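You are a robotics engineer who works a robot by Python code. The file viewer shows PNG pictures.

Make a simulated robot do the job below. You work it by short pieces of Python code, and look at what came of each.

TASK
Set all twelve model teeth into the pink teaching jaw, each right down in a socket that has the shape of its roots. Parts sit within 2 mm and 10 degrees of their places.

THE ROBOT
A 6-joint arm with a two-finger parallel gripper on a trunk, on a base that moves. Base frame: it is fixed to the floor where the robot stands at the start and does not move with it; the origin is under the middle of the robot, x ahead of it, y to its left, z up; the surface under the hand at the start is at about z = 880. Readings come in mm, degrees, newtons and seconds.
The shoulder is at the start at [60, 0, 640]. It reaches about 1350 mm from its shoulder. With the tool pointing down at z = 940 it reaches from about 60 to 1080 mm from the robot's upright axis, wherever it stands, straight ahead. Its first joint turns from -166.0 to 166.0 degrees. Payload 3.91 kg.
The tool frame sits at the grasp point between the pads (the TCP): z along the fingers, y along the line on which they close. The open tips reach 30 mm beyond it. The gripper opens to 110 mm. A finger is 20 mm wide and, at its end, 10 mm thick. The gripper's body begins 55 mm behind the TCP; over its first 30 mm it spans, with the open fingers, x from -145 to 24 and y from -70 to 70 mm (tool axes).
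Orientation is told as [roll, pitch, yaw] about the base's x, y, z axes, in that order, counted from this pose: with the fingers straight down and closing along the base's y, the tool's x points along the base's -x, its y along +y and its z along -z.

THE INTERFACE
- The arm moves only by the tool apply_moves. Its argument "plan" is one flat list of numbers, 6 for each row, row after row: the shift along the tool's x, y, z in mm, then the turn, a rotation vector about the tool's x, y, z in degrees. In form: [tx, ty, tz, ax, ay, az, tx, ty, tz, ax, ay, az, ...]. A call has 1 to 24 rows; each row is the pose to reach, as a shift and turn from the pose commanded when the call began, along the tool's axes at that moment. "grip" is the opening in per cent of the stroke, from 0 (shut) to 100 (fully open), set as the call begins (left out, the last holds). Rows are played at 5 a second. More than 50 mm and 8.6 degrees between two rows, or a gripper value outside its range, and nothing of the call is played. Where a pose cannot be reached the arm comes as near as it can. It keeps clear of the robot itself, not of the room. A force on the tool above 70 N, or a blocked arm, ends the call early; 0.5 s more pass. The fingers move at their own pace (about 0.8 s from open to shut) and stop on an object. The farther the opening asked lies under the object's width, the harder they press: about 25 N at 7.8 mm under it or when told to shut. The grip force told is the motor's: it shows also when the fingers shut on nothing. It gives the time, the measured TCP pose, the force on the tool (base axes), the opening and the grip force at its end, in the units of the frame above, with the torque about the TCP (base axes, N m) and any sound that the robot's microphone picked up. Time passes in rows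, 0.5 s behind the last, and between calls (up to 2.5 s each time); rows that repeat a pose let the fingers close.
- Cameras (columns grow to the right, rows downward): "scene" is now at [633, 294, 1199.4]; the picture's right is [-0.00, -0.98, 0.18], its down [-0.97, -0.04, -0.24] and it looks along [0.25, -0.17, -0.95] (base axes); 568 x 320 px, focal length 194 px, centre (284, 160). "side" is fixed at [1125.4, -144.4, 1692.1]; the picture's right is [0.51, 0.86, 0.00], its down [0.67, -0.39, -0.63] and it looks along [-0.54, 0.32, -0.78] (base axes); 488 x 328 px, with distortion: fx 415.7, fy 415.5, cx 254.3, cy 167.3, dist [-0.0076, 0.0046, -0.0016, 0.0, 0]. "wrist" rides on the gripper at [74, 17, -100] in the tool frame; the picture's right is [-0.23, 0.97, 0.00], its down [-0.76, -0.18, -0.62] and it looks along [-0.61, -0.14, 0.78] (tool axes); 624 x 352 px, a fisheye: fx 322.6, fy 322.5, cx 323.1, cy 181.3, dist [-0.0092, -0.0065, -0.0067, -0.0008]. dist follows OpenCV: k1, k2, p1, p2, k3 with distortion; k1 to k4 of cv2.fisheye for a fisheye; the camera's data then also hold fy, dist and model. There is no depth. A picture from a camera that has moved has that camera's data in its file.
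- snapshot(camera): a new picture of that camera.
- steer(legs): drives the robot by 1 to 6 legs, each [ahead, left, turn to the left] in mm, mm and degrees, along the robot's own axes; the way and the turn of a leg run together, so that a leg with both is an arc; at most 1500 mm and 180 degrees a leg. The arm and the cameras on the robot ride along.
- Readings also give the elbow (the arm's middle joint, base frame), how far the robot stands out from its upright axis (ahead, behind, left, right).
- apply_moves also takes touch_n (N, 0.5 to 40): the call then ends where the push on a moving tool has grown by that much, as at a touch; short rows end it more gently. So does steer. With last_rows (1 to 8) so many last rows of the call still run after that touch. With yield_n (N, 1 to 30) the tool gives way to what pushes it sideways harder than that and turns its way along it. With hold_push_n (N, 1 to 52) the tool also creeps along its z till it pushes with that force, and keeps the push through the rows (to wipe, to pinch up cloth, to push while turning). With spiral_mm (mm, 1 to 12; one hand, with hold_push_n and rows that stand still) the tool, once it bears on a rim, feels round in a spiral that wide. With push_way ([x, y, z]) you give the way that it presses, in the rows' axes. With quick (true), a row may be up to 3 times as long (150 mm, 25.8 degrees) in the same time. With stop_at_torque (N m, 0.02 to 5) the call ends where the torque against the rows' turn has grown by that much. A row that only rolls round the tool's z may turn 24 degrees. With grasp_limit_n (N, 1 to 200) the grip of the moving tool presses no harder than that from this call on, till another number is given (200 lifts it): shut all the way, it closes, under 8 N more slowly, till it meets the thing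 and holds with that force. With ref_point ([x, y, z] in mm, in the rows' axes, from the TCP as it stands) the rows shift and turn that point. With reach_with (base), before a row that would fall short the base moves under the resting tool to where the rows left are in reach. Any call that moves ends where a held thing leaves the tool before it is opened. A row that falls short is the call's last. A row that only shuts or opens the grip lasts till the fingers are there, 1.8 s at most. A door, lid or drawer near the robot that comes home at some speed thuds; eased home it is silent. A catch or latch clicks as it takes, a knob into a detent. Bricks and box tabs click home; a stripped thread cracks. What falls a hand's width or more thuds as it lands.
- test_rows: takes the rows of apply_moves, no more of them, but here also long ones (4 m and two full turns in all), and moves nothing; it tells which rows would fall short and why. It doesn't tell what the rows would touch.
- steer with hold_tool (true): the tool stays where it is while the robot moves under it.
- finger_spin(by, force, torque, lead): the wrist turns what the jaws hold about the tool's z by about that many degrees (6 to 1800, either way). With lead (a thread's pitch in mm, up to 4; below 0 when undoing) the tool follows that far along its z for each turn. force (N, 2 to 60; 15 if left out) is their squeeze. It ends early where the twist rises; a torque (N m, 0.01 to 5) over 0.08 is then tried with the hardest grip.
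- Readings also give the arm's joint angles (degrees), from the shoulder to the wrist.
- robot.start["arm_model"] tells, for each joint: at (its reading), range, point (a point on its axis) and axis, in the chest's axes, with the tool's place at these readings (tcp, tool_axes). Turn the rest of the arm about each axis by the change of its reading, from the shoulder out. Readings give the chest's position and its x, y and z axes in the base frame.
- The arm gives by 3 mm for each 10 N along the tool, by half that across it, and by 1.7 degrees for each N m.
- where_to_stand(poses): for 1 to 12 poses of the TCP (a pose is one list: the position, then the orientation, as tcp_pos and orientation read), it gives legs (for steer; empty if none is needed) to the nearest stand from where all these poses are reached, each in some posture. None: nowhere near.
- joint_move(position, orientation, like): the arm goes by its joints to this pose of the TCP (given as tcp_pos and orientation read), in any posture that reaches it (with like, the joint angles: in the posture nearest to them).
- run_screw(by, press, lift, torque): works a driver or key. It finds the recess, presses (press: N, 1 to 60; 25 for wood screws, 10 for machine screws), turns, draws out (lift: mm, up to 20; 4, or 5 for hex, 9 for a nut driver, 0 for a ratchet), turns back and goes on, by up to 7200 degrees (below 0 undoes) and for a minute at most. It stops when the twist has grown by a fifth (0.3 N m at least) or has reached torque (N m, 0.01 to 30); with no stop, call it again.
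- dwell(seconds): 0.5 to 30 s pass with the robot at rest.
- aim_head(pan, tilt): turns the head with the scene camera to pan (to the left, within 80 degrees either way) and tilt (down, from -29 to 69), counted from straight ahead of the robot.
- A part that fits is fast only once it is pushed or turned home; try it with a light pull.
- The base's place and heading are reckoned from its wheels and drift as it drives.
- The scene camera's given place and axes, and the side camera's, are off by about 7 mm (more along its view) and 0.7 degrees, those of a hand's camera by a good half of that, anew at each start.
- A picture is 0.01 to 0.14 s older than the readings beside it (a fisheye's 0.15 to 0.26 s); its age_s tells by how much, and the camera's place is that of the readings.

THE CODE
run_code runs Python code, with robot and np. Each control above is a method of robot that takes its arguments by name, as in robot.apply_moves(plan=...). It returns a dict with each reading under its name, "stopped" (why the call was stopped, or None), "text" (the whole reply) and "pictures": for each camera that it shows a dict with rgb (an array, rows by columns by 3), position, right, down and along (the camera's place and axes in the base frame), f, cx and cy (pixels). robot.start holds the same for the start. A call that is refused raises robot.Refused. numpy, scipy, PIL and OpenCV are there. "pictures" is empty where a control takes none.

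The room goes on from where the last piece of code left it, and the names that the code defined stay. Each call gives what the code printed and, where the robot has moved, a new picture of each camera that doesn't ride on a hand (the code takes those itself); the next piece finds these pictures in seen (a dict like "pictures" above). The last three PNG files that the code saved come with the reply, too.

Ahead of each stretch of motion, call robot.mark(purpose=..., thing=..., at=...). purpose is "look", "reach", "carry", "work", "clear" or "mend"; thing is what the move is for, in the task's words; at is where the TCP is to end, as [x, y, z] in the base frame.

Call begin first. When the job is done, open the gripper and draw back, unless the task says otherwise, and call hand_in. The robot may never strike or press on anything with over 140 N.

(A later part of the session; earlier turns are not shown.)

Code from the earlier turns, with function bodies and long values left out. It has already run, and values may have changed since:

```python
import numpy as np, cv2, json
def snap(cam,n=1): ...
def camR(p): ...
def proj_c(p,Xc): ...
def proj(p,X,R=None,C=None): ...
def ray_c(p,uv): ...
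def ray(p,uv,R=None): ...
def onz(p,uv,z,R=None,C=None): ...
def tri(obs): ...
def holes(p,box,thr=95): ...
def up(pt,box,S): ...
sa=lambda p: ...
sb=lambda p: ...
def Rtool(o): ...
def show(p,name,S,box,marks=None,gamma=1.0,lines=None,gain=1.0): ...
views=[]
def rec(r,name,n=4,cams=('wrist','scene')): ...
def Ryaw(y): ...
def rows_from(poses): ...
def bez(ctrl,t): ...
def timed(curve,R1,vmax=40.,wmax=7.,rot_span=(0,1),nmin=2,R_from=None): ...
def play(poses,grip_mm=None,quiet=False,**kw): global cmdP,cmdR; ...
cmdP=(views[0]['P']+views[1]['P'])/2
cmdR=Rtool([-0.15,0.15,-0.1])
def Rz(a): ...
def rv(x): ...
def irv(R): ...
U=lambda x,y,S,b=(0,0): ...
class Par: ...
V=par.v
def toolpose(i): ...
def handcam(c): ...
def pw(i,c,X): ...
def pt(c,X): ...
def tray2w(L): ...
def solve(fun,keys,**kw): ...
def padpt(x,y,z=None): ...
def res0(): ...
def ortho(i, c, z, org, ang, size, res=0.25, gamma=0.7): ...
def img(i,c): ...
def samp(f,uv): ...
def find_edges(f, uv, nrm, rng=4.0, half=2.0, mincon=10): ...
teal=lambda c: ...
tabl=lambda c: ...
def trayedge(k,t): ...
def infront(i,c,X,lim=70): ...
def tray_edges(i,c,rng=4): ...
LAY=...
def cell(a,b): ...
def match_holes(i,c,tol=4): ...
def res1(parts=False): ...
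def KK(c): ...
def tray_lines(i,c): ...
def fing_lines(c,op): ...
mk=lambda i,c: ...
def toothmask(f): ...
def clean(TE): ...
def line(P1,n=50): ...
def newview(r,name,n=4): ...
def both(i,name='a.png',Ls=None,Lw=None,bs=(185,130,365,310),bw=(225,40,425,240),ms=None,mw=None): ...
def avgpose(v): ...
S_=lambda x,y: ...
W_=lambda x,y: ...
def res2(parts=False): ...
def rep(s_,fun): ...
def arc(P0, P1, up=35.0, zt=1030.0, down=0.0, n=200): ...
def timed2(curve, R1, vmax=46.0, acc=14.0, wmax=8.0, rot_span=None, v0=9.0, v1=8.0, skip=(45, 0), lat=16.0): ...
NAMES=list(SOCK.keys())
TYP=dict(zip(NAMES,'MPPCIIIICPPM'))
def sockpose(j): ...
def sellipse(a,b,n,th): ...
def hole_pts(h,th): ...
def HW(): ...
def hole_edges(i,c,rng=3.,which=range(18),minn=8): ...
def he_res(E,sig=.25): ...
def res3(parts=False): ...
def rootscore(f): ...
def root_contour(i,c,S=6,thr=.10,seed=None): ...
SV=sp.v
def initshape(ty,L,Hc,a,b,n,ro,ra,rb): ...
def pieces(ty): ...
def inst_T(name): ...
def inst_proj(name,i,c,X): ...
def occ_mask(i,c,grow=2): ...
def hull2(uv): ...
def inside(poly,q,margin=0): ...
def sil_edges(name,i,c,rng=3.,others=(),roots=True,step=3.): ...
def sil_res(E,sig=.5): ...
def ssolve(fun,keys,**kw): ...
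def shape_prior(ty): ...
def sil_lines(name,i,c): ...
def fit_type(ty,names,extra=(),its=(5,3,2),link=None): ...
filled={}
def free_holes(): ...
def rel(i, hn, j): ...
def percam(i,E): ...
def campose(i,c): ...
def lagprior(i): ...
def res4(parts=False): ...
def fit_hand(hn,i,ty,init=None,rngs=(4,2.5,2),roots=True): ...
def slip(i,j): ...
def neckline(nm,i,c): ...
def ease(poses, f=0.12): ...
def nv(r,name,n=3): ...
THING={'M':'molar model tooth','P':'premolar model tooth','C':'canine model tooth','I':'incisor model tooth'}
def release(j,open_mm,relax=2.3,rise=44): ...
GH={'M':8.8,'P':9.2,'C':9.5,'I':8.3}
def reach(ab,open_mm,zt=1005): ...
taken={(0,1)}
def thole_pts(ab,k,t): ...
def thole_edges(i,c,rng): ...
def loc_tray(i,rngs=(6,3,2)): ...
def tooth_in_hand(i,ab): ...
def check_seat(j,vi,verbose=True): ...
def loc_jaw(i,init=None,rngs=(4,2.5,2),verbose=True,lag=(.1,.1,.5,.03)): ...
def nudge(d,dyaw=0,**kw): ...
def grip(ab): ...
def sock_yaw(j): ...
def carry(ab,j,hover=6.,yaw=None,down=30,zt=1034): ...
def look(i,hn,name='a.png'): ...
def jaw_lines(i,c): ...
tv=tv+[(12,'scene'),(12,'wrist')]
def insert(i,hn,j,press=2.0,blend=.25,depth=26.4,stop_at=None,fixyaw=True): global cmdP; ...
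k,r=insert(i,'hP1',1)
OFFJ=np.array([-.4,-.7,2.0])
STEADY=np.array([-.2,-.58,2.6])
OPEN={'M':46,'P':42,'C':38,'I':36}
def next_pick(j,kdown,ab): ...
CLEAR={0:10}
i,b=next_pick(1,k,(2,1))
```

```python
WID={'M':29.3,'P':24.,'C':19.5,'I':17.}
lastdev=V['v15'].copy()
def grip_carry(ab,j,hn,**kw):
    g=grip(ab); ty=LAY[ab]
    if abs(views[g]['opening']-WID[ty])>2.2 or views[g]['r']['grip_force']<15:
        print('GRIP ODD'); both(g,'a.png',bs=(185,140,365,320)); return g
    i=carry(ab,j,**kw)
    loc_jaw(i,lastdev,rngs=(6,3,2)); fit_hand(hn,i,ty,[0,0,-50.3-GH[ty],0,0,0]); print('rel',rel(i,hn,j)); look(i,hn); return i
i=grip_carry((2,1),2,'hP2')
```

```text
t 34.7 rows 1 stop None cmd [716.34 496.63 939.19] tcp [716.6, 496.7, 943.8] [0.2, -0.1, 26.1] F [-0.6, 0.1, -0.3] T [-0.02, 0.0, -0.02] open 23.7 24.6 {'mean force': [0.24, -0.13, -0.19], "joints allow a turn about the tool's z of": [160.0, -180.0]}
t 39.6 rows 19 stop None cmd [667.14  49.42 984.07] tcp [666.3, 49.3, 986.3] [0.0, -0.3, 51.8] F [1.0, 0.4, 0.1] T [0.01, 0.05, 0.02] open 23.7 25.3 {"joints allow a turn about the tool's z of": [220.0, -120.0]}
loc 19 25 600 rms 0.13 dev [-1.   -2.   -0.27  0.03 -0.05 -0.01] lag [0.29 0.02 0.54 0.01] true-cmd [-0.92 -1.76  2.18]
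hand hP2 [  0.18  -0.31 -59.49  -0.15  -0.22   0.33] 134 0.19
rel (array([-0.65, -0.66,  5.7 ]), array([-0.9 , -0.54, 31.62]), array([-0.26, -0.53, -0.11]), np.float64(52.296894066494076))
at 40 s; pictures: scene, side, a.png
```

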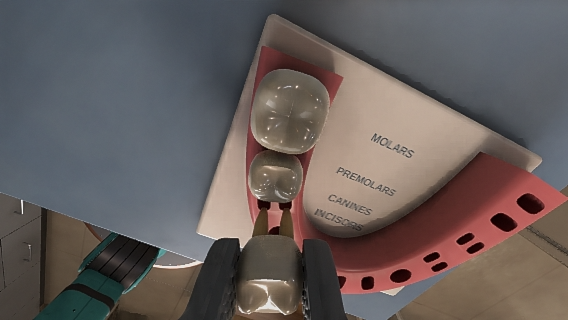

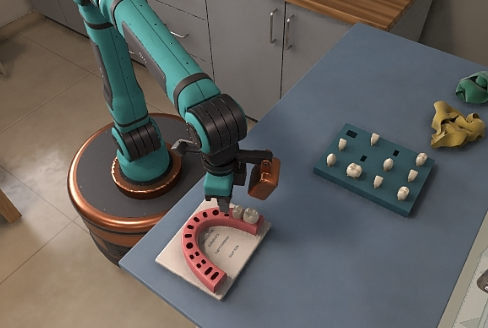

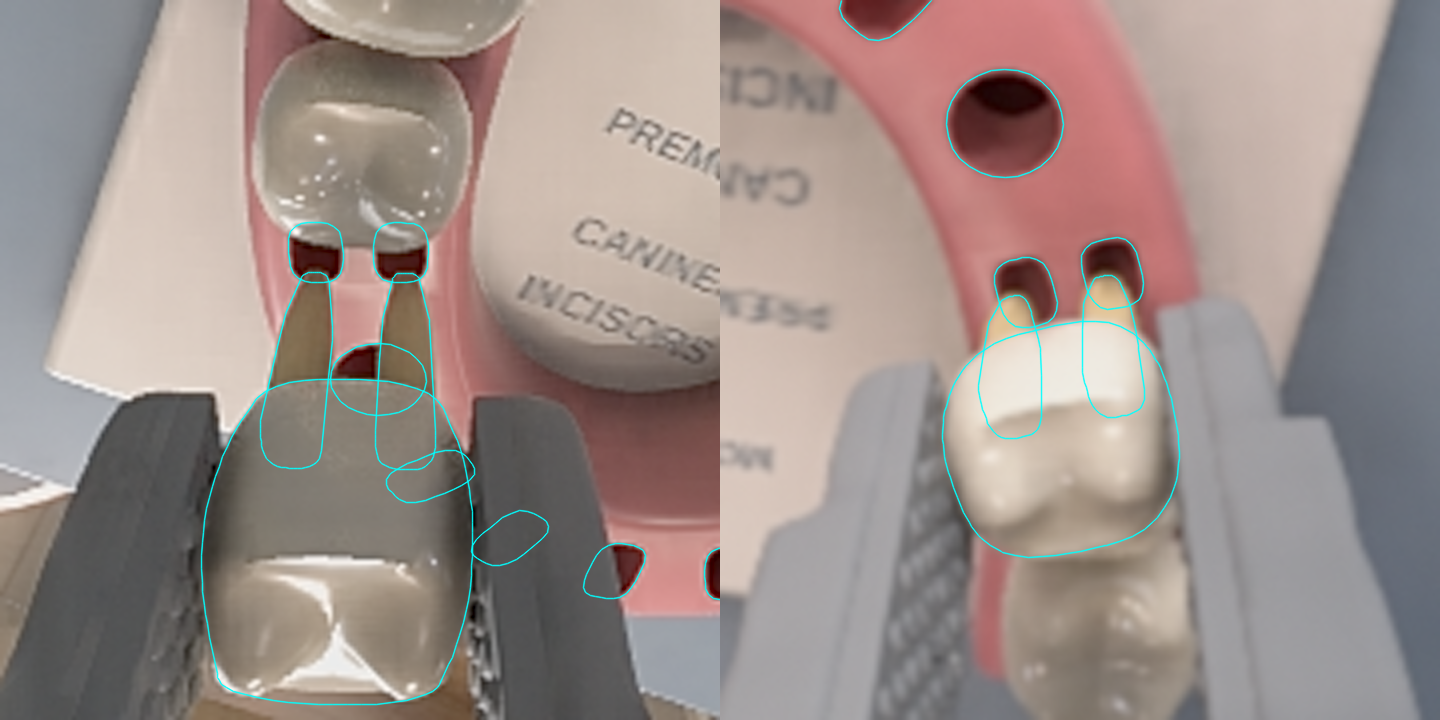

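```python
def slip(i,j):
    out=[]
    for c,b in (('scene',(246,276,294,312)),('wrist',(298,120,340,160))):
        def g(k):
            x=img(k,c)[...,1]; x=np.log(x+10); x=x-cv2.GaussianBlur(x,(0,0),3); return np.ascontiguousarray(x[b[1]:b[3],b[0]:b[2]])
        W=np.eye(2,3,dtype=np.float32)
        try: cc,W=cv2.findTransformECC(g(i),g(j),W,cv2.MOTION_TRANSLATION); out.append((c,round(cc,2),[round(float(x),2) for x in W[:,2]]))
        except Exception as e: out.append((c,None))
    return out
k,r=insert(i,'hP2',2,blend=.4)
both(k,'a.png',bs=(185,140,365,320),bw=(235,30,415,210))
```

```text
t 42.0 rows 10 stop None cmd [666.75  49.71 949.56] tcp [666.7, 49.4, 954.4] [-0.1, -0.4, 52.6] F [1.5, 0.3, 7.2] T [0.05, 0.04, -0.03] open 23.7 24.8 {"joints allow a turn about the tool's z of": [220.0, -120.0]}
loc 20 15 393 rms 0.14 dev [-0.95 -1.55 -0.54 -0.04 -0.01 -0.1 ] lag [0.31 0.01 0.52 0.01] true-cmd [-0.52 -1.36  4.47]
rel (array([ -0.18,  -0.26, -26.53]), array([-0.39, -0.13, -0.61]), array([-0.28, -0.46,  0.4 ])) slip [('scene', 0.95, [0.02, -0.17]), ('wrist', 0.98, [0.15, -0.01])]
at 42 s; pictures: scene, side, a.png
```

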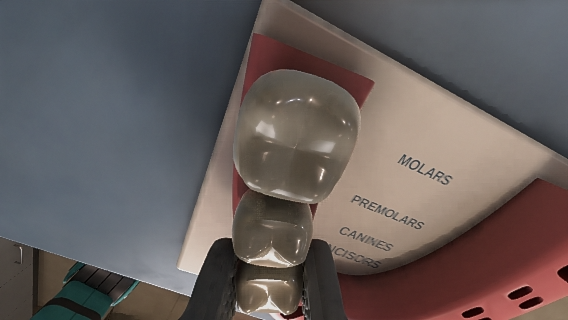

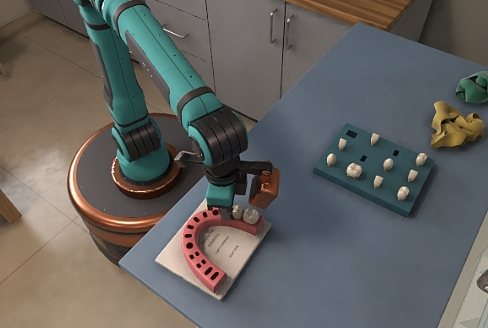

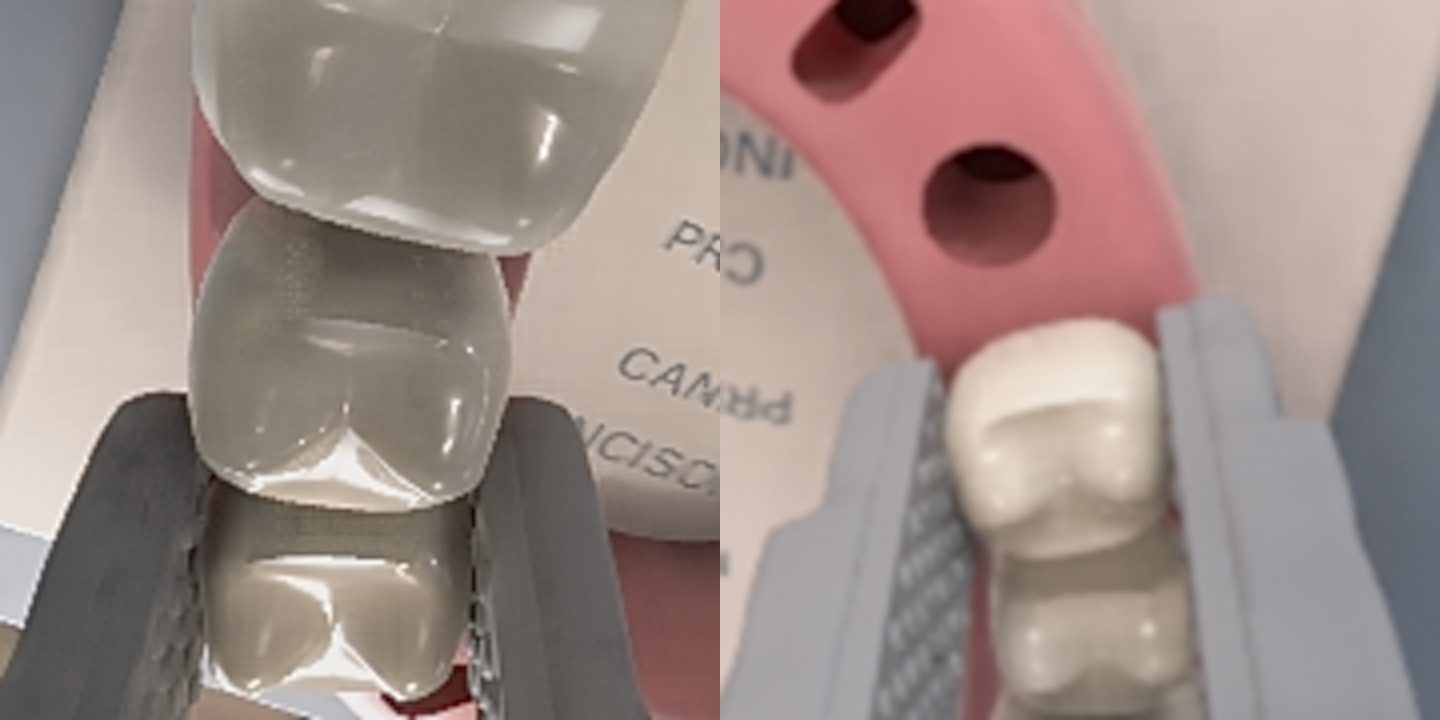

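```python
lastdev=V['v%d'%k].copy(); STEADY=np.array([-.5,-1.1,2.6]); OFFJ=np.array([-.8,-1.4,2.0]); V['sock'][3,2]=37.1
i,b=next_pick(2,k,(0,-1))
```

```text
t 43.8 rows 7 stop None cmd [666.75  49.71 993.56] tcp [667.1, 49.8, 995.5] [-0.1, -0.4, 52.6] F [0.1, -0.4, 0.1] T [-0.01, 0.01, 0.0] open 38.0 0.0 {"joints allow a turn about the tool's z of": [220.0, -120.0]}
loc 21 22 567 rms 0.14 dev [-1.01 -1.75 -0.53 -0.03  0.02 -0.1 ] lag [ 0.35 -0.08 -0.32  0.01] true-cmd [-0.62 -0.71  1.17]
seat sP1L [ -0.04  -0.01 -26.31   0.46  -0.13  -0.09] 74 0.24
t 47.4 rows 13 stop None cmd [661.14 335.83 939.49] tcp [659.6, 337.4, 942.4] [-0.2, -0.3, 25.9] F [-1.1, -0.2, 1.0] T [0.01, 0.0, -0.02] open 38.0 0.0 {"joints allow a turn about the tool's z of": [170.0, -170.0]}
tray loc 22 7 4 14 0.29 dev [ 0.36 -0.46 -0.17 -0.05 -0.04  0.04] true-cmd [-0.45  1.38  2.64]
cell in hand [ -0.08  -0.65 -39.14] bulge [ -0.04  -0.62 -24.31] rot [0.35 0.72 0.61] 98 0.4
at 47 s; pictures: scene, side, a.png, b.png
```

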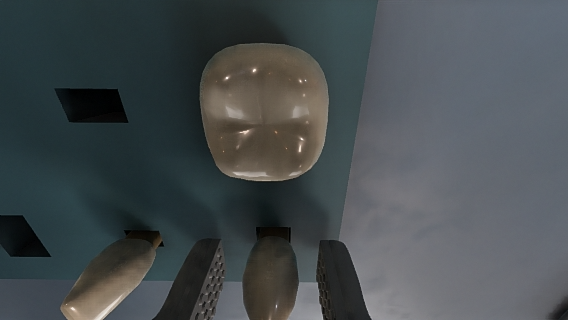

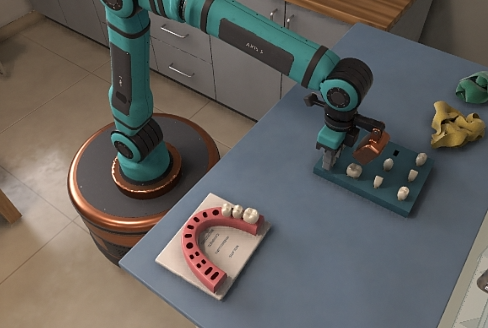

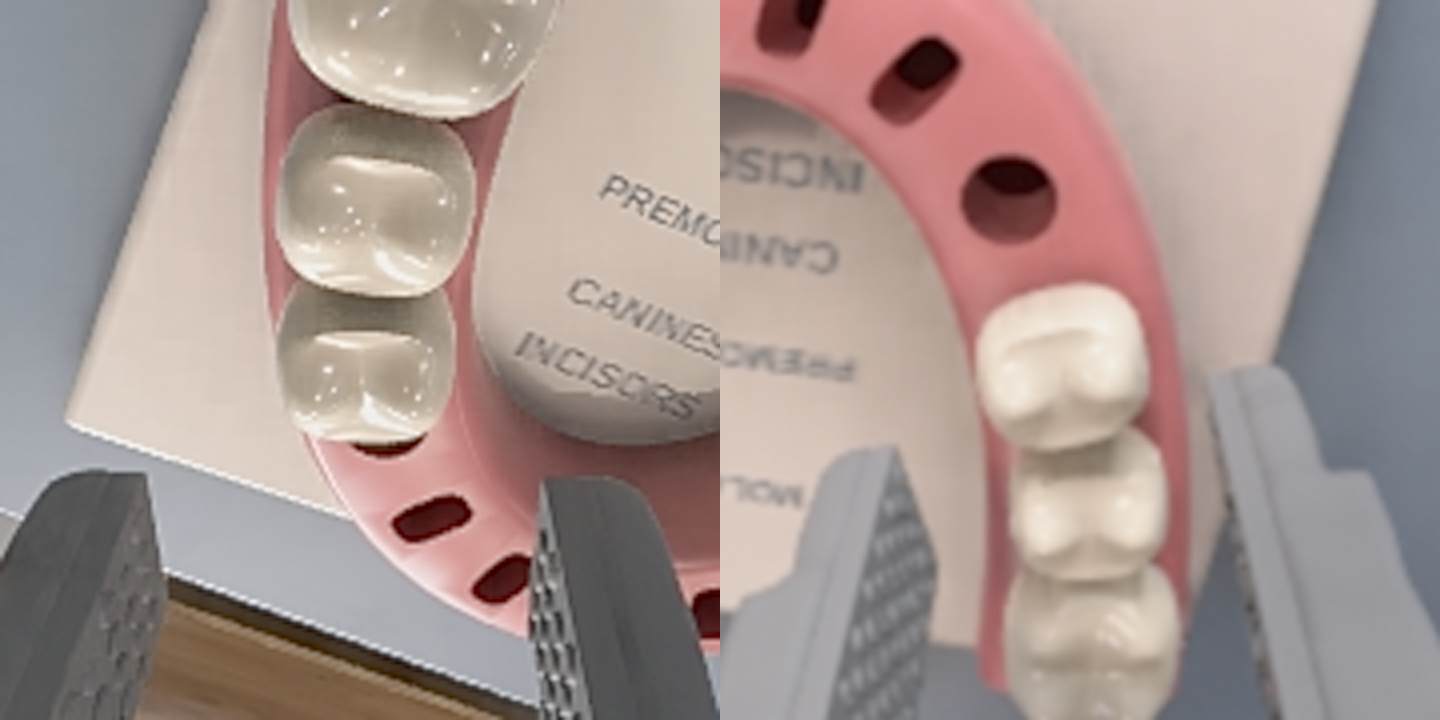

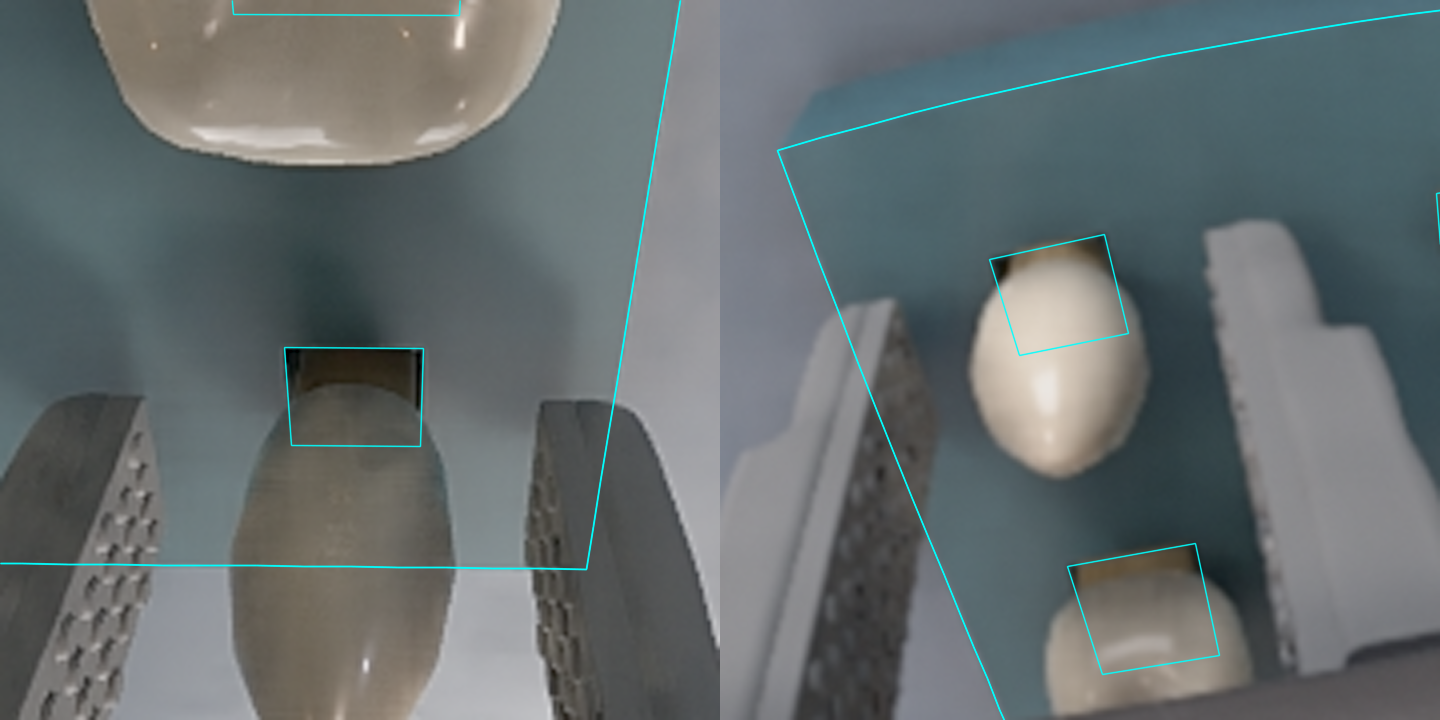

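```python
ipre=i
i=grip_carry((0,-1),3,'hC1')
tv_base=tv[:8]
tv=tv_base+[(ipre,'scene'),(ipre,'wrist'),(12,'scene'),(12,'wrist')]
fit_type('C',['t0-1','t2+0'],[('hC1',i)],its=(3,2))
print(rel(i,'hC1',3)); look(i,'hC1')
```

```text
t 48.2 rows 1 stop None cmd [661.14 335.83 939.49] tcp [661.5, 335.7, 942.3] [-0.2, -0.3, 25.9] F [1.2, -1.1, 0.1] T [0.01, 0.03, 0.03] open 19.3 25.5 {'mean force': [0.01, 0.04, -0.12], "joints allow a turn about the tool's z of": [170.0, -170.0]}
t 52.0 rows 15 stop None cmd [654.48  28.89 984.07] tcp [653.6, 28.8, 987.7] [-0.1, -0.1, 65.1] F [-0.4, -1.2, -0.5] T [-0.01, 0.02, -0.02] open 19.3 24.9 {"joints allow a turn about the tool's z of": [230.0, -110.0]}
loc 24 21 559 rms 0.16 dev [-0.61 -1.91 -0.1   0.04 -0.01 -0.04] lag [0.53 0.13 0.55 0.02] true-cmd [-0.71 -1.89  2.55]
hand hC1 [  0.59  -0.04 -60.08   0.58  -0.96  -0.89] 84 0.47
rel (array([ 0.37, -0.43,  5.48]), array([-0.15, -0.64, 31.2 ]), array([ 0.48, -1.14, -1.23]), np.float64(65.36384648759334))
C 624 0.22 {'Cd': [26.05, 30.76, 1.98, 0.0, 7.06, 7.19], 'Ca': [8.49, 9.83, 10.33, 10.46, 9.55, 7.61, 4.82, 2.75, 1.03], 'Cb': [8.52, 9.69, 10.32, 10.42, 9.42, 7.6, 4.96, 3.1, 1.77], 'Cr': [0.3, 0.57, 0.71, 0.88, 0.97, 1.0], 't0-1': [0.02, -0.06, -0.09, -0.2, -0.09, -0.35], 't2+0': [0.12, -0.43, 0.06, -0.32, 0.07, 0.53], 'hC1': [0.4, -0.09, -59.83, 0.43, -0.2, 0.04]}
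(array([ 0.17, -0.48,  5.72]), array([-0.  , -0.63, 31.77]), array([ 0.33, -0.38, -0.3 ]), np.float64(65.36384648759334))
at 52 s; pictures: scene, side, a.png
```

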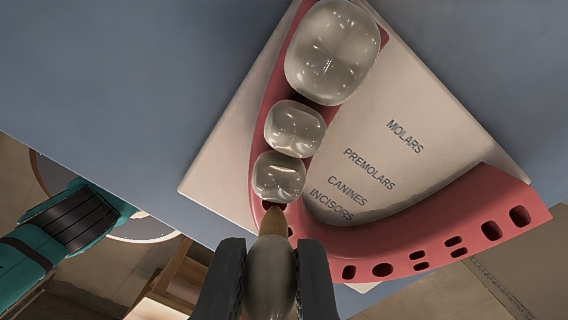

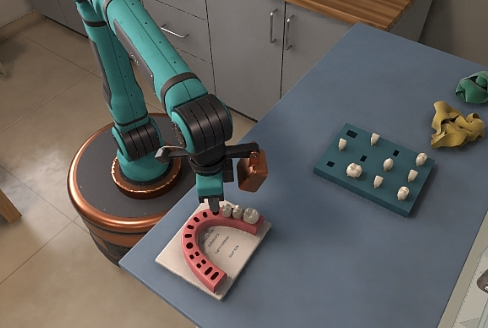

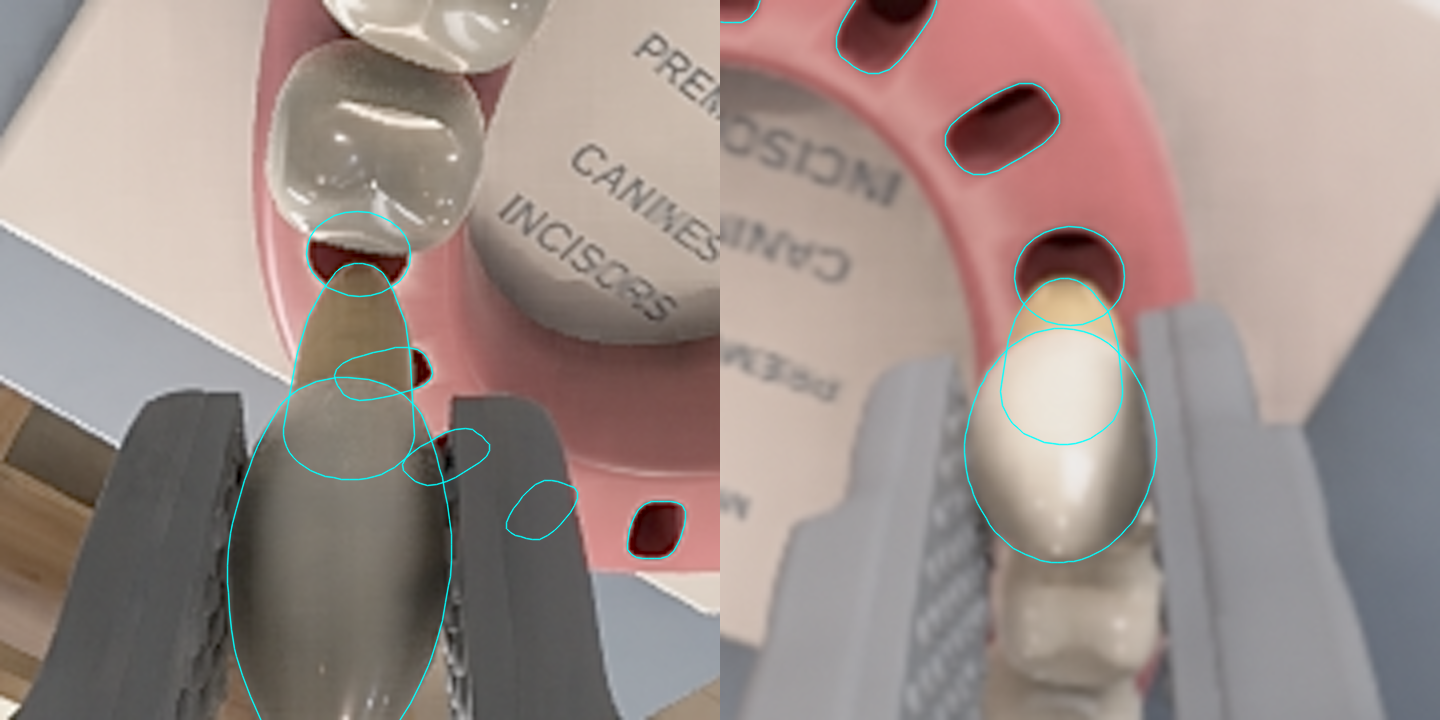

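```python
k,r=insert(i,'hC1',3,blend=.4,fixyaw=False)
both(k,'a.png',bs=(185,140,365,320),bw=(235,30,415,210))
```

```text
t 54.2 rows 10 stop None cmd [653.81  28.6  949.9 ] tcp [654.7, 28.6, 955.5] [-0.2, -0.2, 65.1] F [0.5, -0.2, 4.9] T [0.03, -0.04, 0.01] open 19.3 25.0 {"joints allow a turn about the tool's z of": [230.0, -110.0]}
loc 25 15 409 rms 0.15 dev [-0.88 -1.69 -0.6  -0.02  0.1  -0.13] lag [0.63 0.02 0.17 0.02] true-cmd [-0.42 -1.07  4.23]
rel (array([  0.47,   0.03, -26.77]), array([ 0.31, -0.09, -0.72]), array([ 0.27, -0.35, -0.34])) slip [('scene', 0.82, [-0.08, -4.3]), ('wrist', 0.92, [-0.16, 0.59])]
at 54 s; pictures: scene, side, a.png
```

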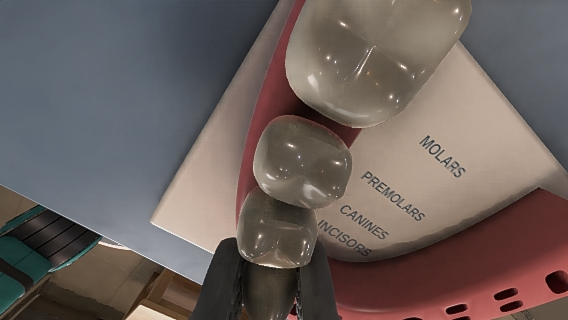

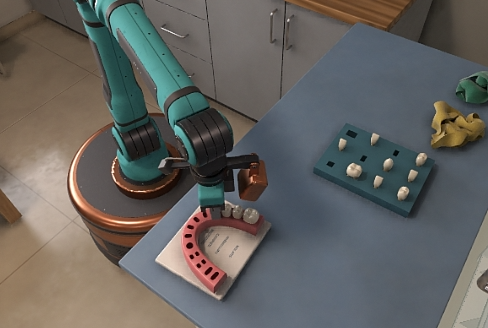

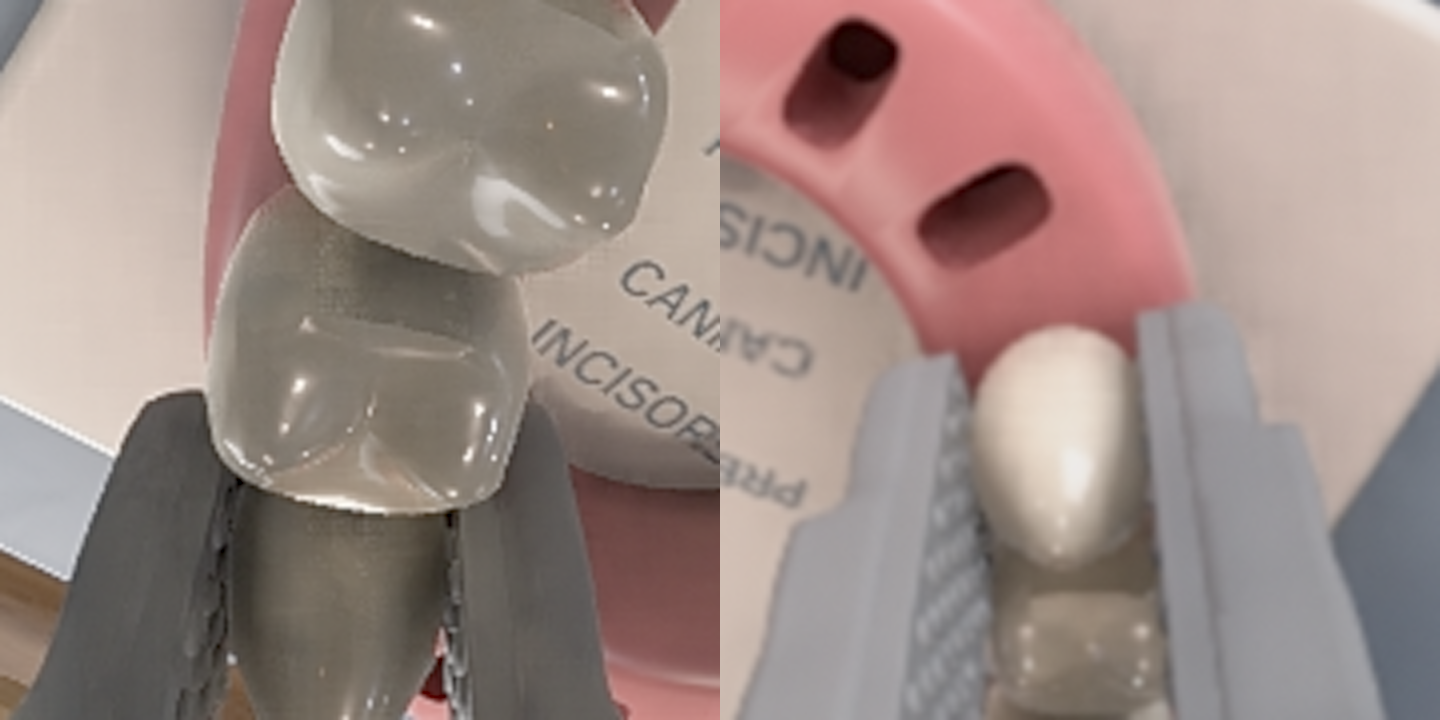

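```python
lastdev=V['v%d'%k].copy()
i,b=next_pick(3,k,(1,-1))
```

```text
t 56.1 rows 7 stop None cmd [653.81  28.6  993.9 ] tcp [653.6, 28.5, 995.4] [-0.2, -0.2, 65.1] F [-0.2, 0.1, -0.6] T [-0.01, -0.02, 0.0] open 46.3 0.1 {"joints allow a turn about the tool's z of": [230.0, -110.0]}
loc 26 20 557 rms 0.14 dev [-0.98 -1.6  -0.61 -0.02  0.04 -0.07] lag [ 0.37  0.23 -0.17  0.02] true-cmd [-1.24 -1.08  1.13]
seat sCL [ -0.36   0.29 -26.29   0.92   1.74  -1.71] 61 0.27
t 59.8 rows 14 stop None cmd [715.14 362.23 938.79] tcp [715.9, 364.5, 941.3] [0.0, 0.0, 26.0] F [-0.3, 0.1, -0.2] T [-0.01, 0.01, -0.01] open 46.3 0.1 {"joints allow a turn about the tool's z of": [170.0, -170.0]}
tray loc 27 8 4 17 0.41 dev [-0.55 -1.31 -0.39 -0.08  0.04 -0.08] true-cmd [0.41 0.92 2.46]
cell in hand [ -0.4    0.07 -38.26] bulge [ -0.56  -0.03 -23.3 ] rot [ 0.32  0.01 -0.22] 115 0.22
at 60 s; pictures: scene, side, a.png, b.png
```

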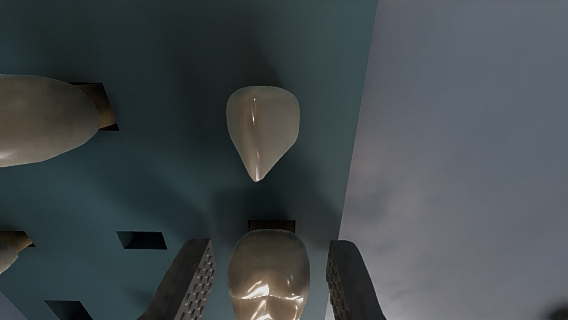

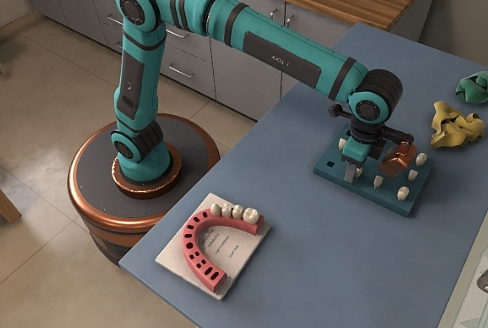

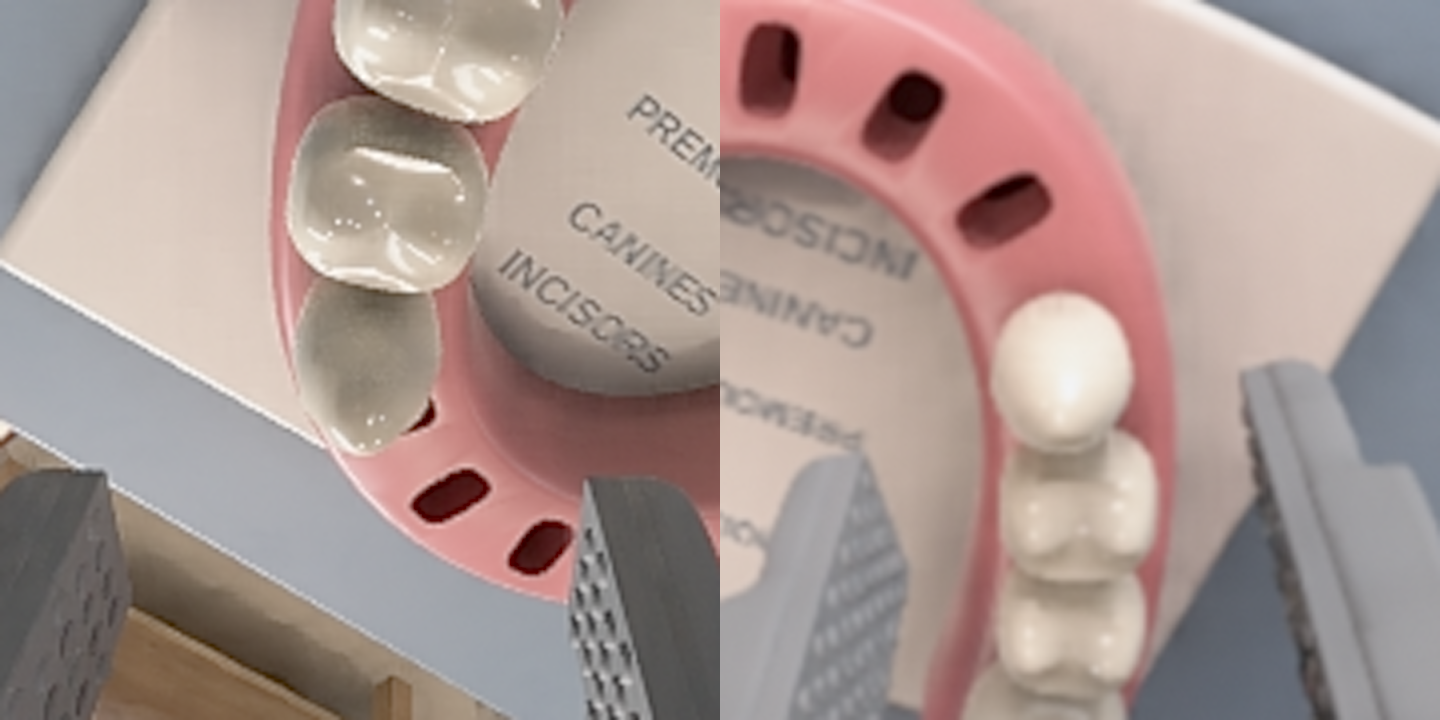

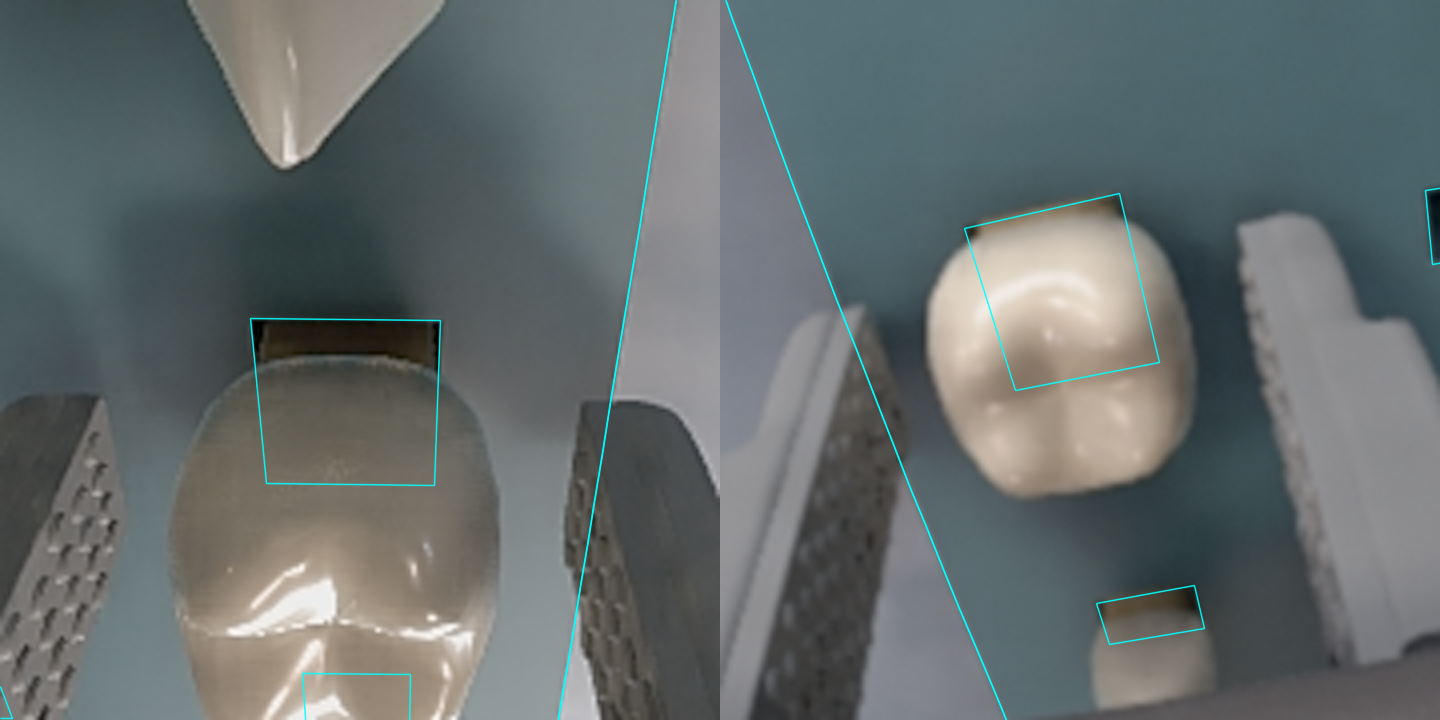

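```python
i=grip_carry((1,-1),11,'hM2')
```

```text
t 60.4 rows 1 stop None cmd [715.14 362.23 938.79] tcp [715.8, 362.7, 942.4] [0.0, 0.1, 26.0] F [-0.2, 2.1, 0.5] T [0.04, 0.01, 0.01] open 29.4 24.9 {'mean force': [-0.09, 0.19, 0.22], "joints allow a turn about the tool's z of": [170.0, -170.0]}
t 64.9 rows 18 stop None cmd [777.13 -43.07 984.07] tcp [776.4, -42.6, 986.3] [0.1, 0.0, 19.9] F [-0.2, 0.1, -0.3] T [-0.01, 0.0, -0.01] open 29.4 25.1 {"joints allow a turn about the tool's z of": [190.0, -150.0]}
loc 29 7 151 rms 0.16 dev [-0.42 -2.03 -0.4   0.02  0.08 -0.12] lag [-0.04 -0.04  0.3   0.  ] true-cmd [-0.27 -2.16  1.49]
hand hM2 [  0.19  -0.05 -58.68  -0.24  -0.13  -0.33] 115 0.2
rel (array([ 0.33, -0.83,  5.8 ]), array([ 0.32, -0.77, 31.16]), array([-0.12, -0.03, -0.45]), np.float64(19.825186560998574))
at 65 s; pictures: scene, side, a.png
```

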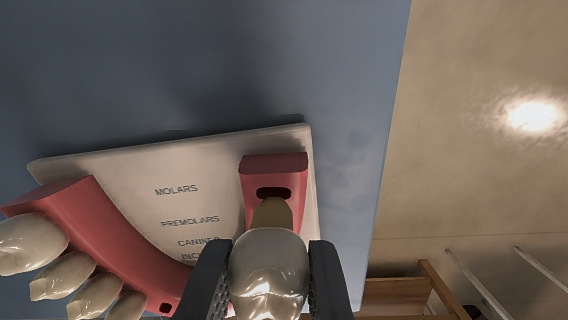

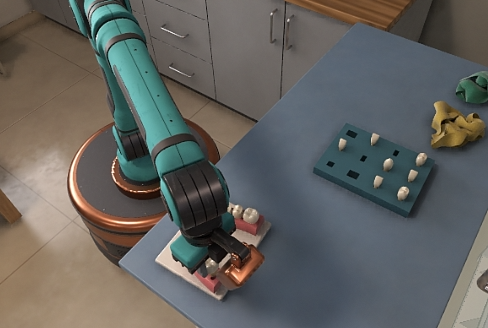

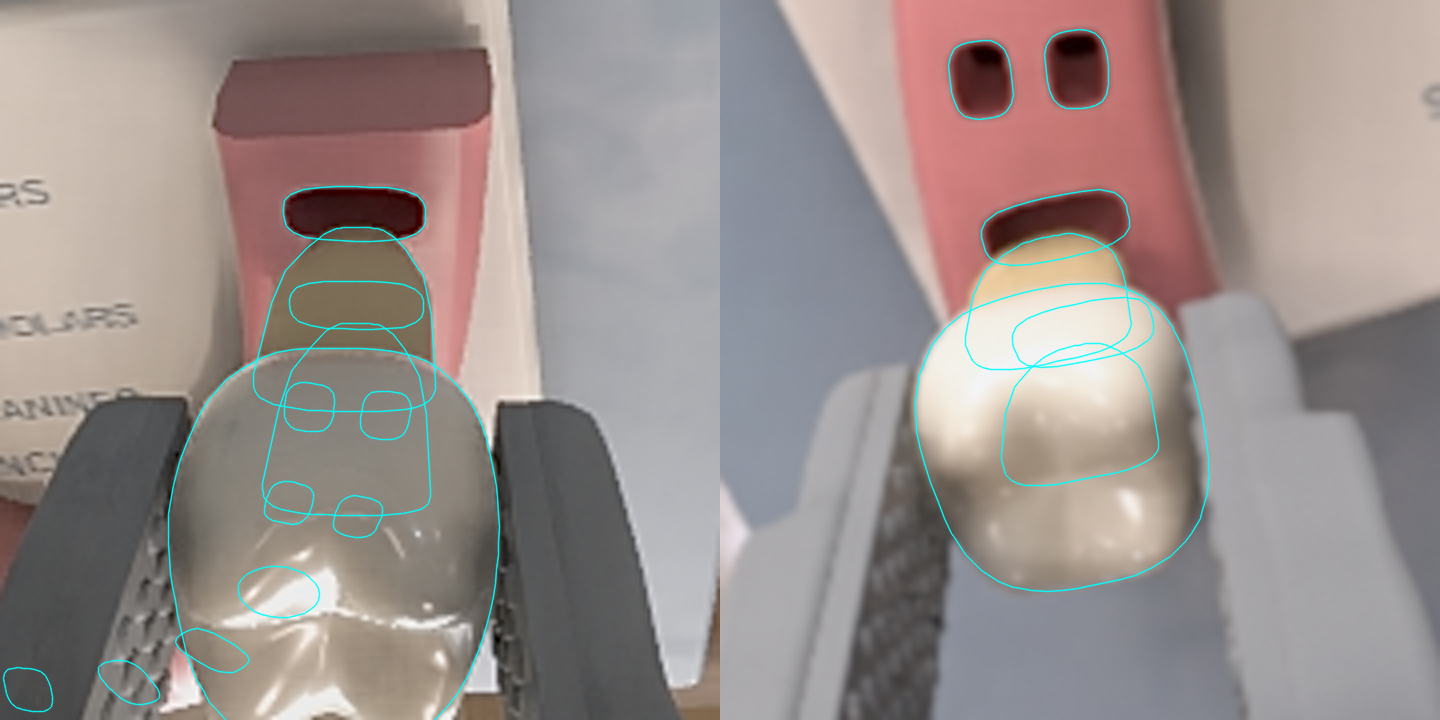

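```python
def ins(i,hn,j,**kw):
    global STEADY,lastdev
    STEADY=np.r_[(toolpose(i)[1]-views[i]['cmdP'])[:2]+[.35,.6],2.5]
    k,r=insert(i,hn,j,blend=0,**kw); lastdev=V['v%d'%i].copy()
    both(k,'a.png',bs=(185,140,365,320),bw=(235,30,415,210)); return k,r
k,r=ins(i,'hM2',11)
```

```text
t 67.2 rows 10 stop None cmd [776.21 -43.03 948.85] tcp [777.4, -43.6, 953.0] [0.0, 0.0, 19.9] F [-1.8, 0.3, 5.6] T [-0.09, 0.03, -0.02] open 29.4 25.2 {"joints allow a turn about the tool's z of": [190.0, -140.0]}
loc 30 4 99 rms 0.2 dev [-1.   -1.    0.29  0.   -0.02 -0.  ] lag [-0.   -0.    0.01 -0.  ] true-cmd [-0.73 -1.18  5.07]
rel (array([ -0.56,   0.48, -25.83]), array([-0.6 ,  0.58, -0.47]), array([-0.22, -0.1 , -0.34])) slip [('scene', 1.0, [-0.04, -0.03]), ('wrist', 1.0, [-0.03, -0.03])]
at 67 s; pictures: scene, side, a.png
```

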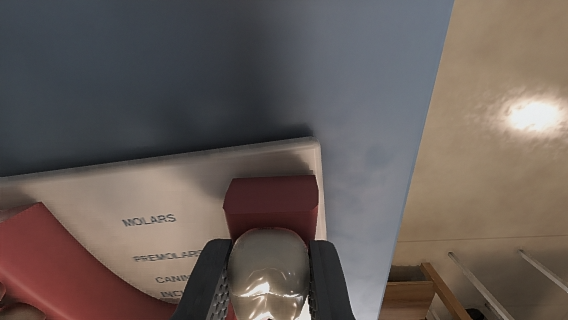

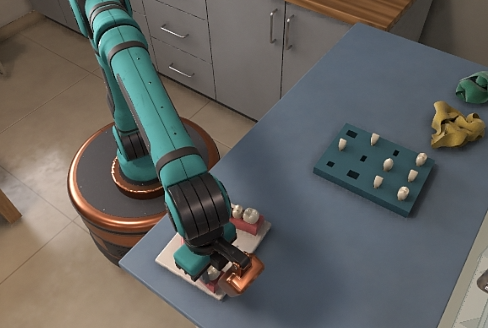

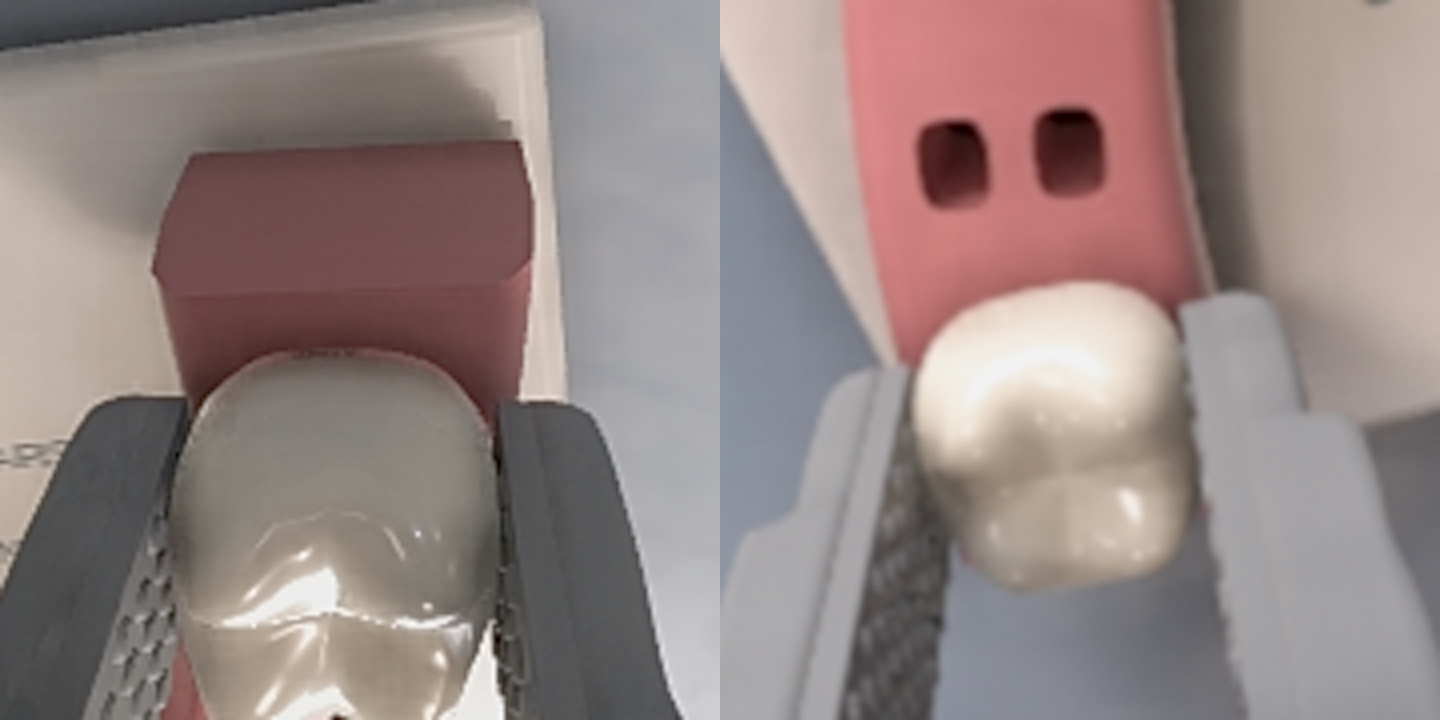

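```python
OFF=np.array([0.1,0.8,2.7])
i,b=next_pick(11,k,(3,-1))
```

```text
t 69.1 rows 7 stop None cmd [776.21 -43.03 992.85] tcp [776.5, -42.7, 994.0] [0.1, -0.3, 20.3] F [1.1, 0.7, 0.2] T [0.0, 0.01, 0.01] open 42.4 0.1 {"joints allow a turn about the tool's z of": [190.0, -140.0]}
loc 31 9 191 rms 0.13 dev [-0.92 -1.57 -0.55  0.    0.04 -0.16] lag [-0.   -0.01 -0.11  0.  ] true-cmd [-0.79 -1.17  0.53]
seat sMR [ -0.22   0.1  -26.18  -0.59  -0.05   0.04] 118 0.2
t 73.3 rows 16 stop None cmd [823.04 414.92 939.49] tcp [823.0, 416.6, 943.1] [-0.1, 0.0, 25.8] F [0.8, -0.2, -0.2] T [0.0, 0.0, -0.02] open 42.4 0.0 {"joints allow a turn about the tool's z of": [170.0, -170.0]}
tray loc 32 7 4 1 0.56 dev [-0.11 -0.2  -0.28 -0.05 -0.07 -0.23] true-cmd [0.11 0.84 3.25]
cell in hand [ -0.05   0.14 -39.75] bulge [ -0.25  -0.12 -24.96] rot [0.04 0.17 0.71] 113 0.81
at 73 s; pictures: scene, side, a.png, b.png
```

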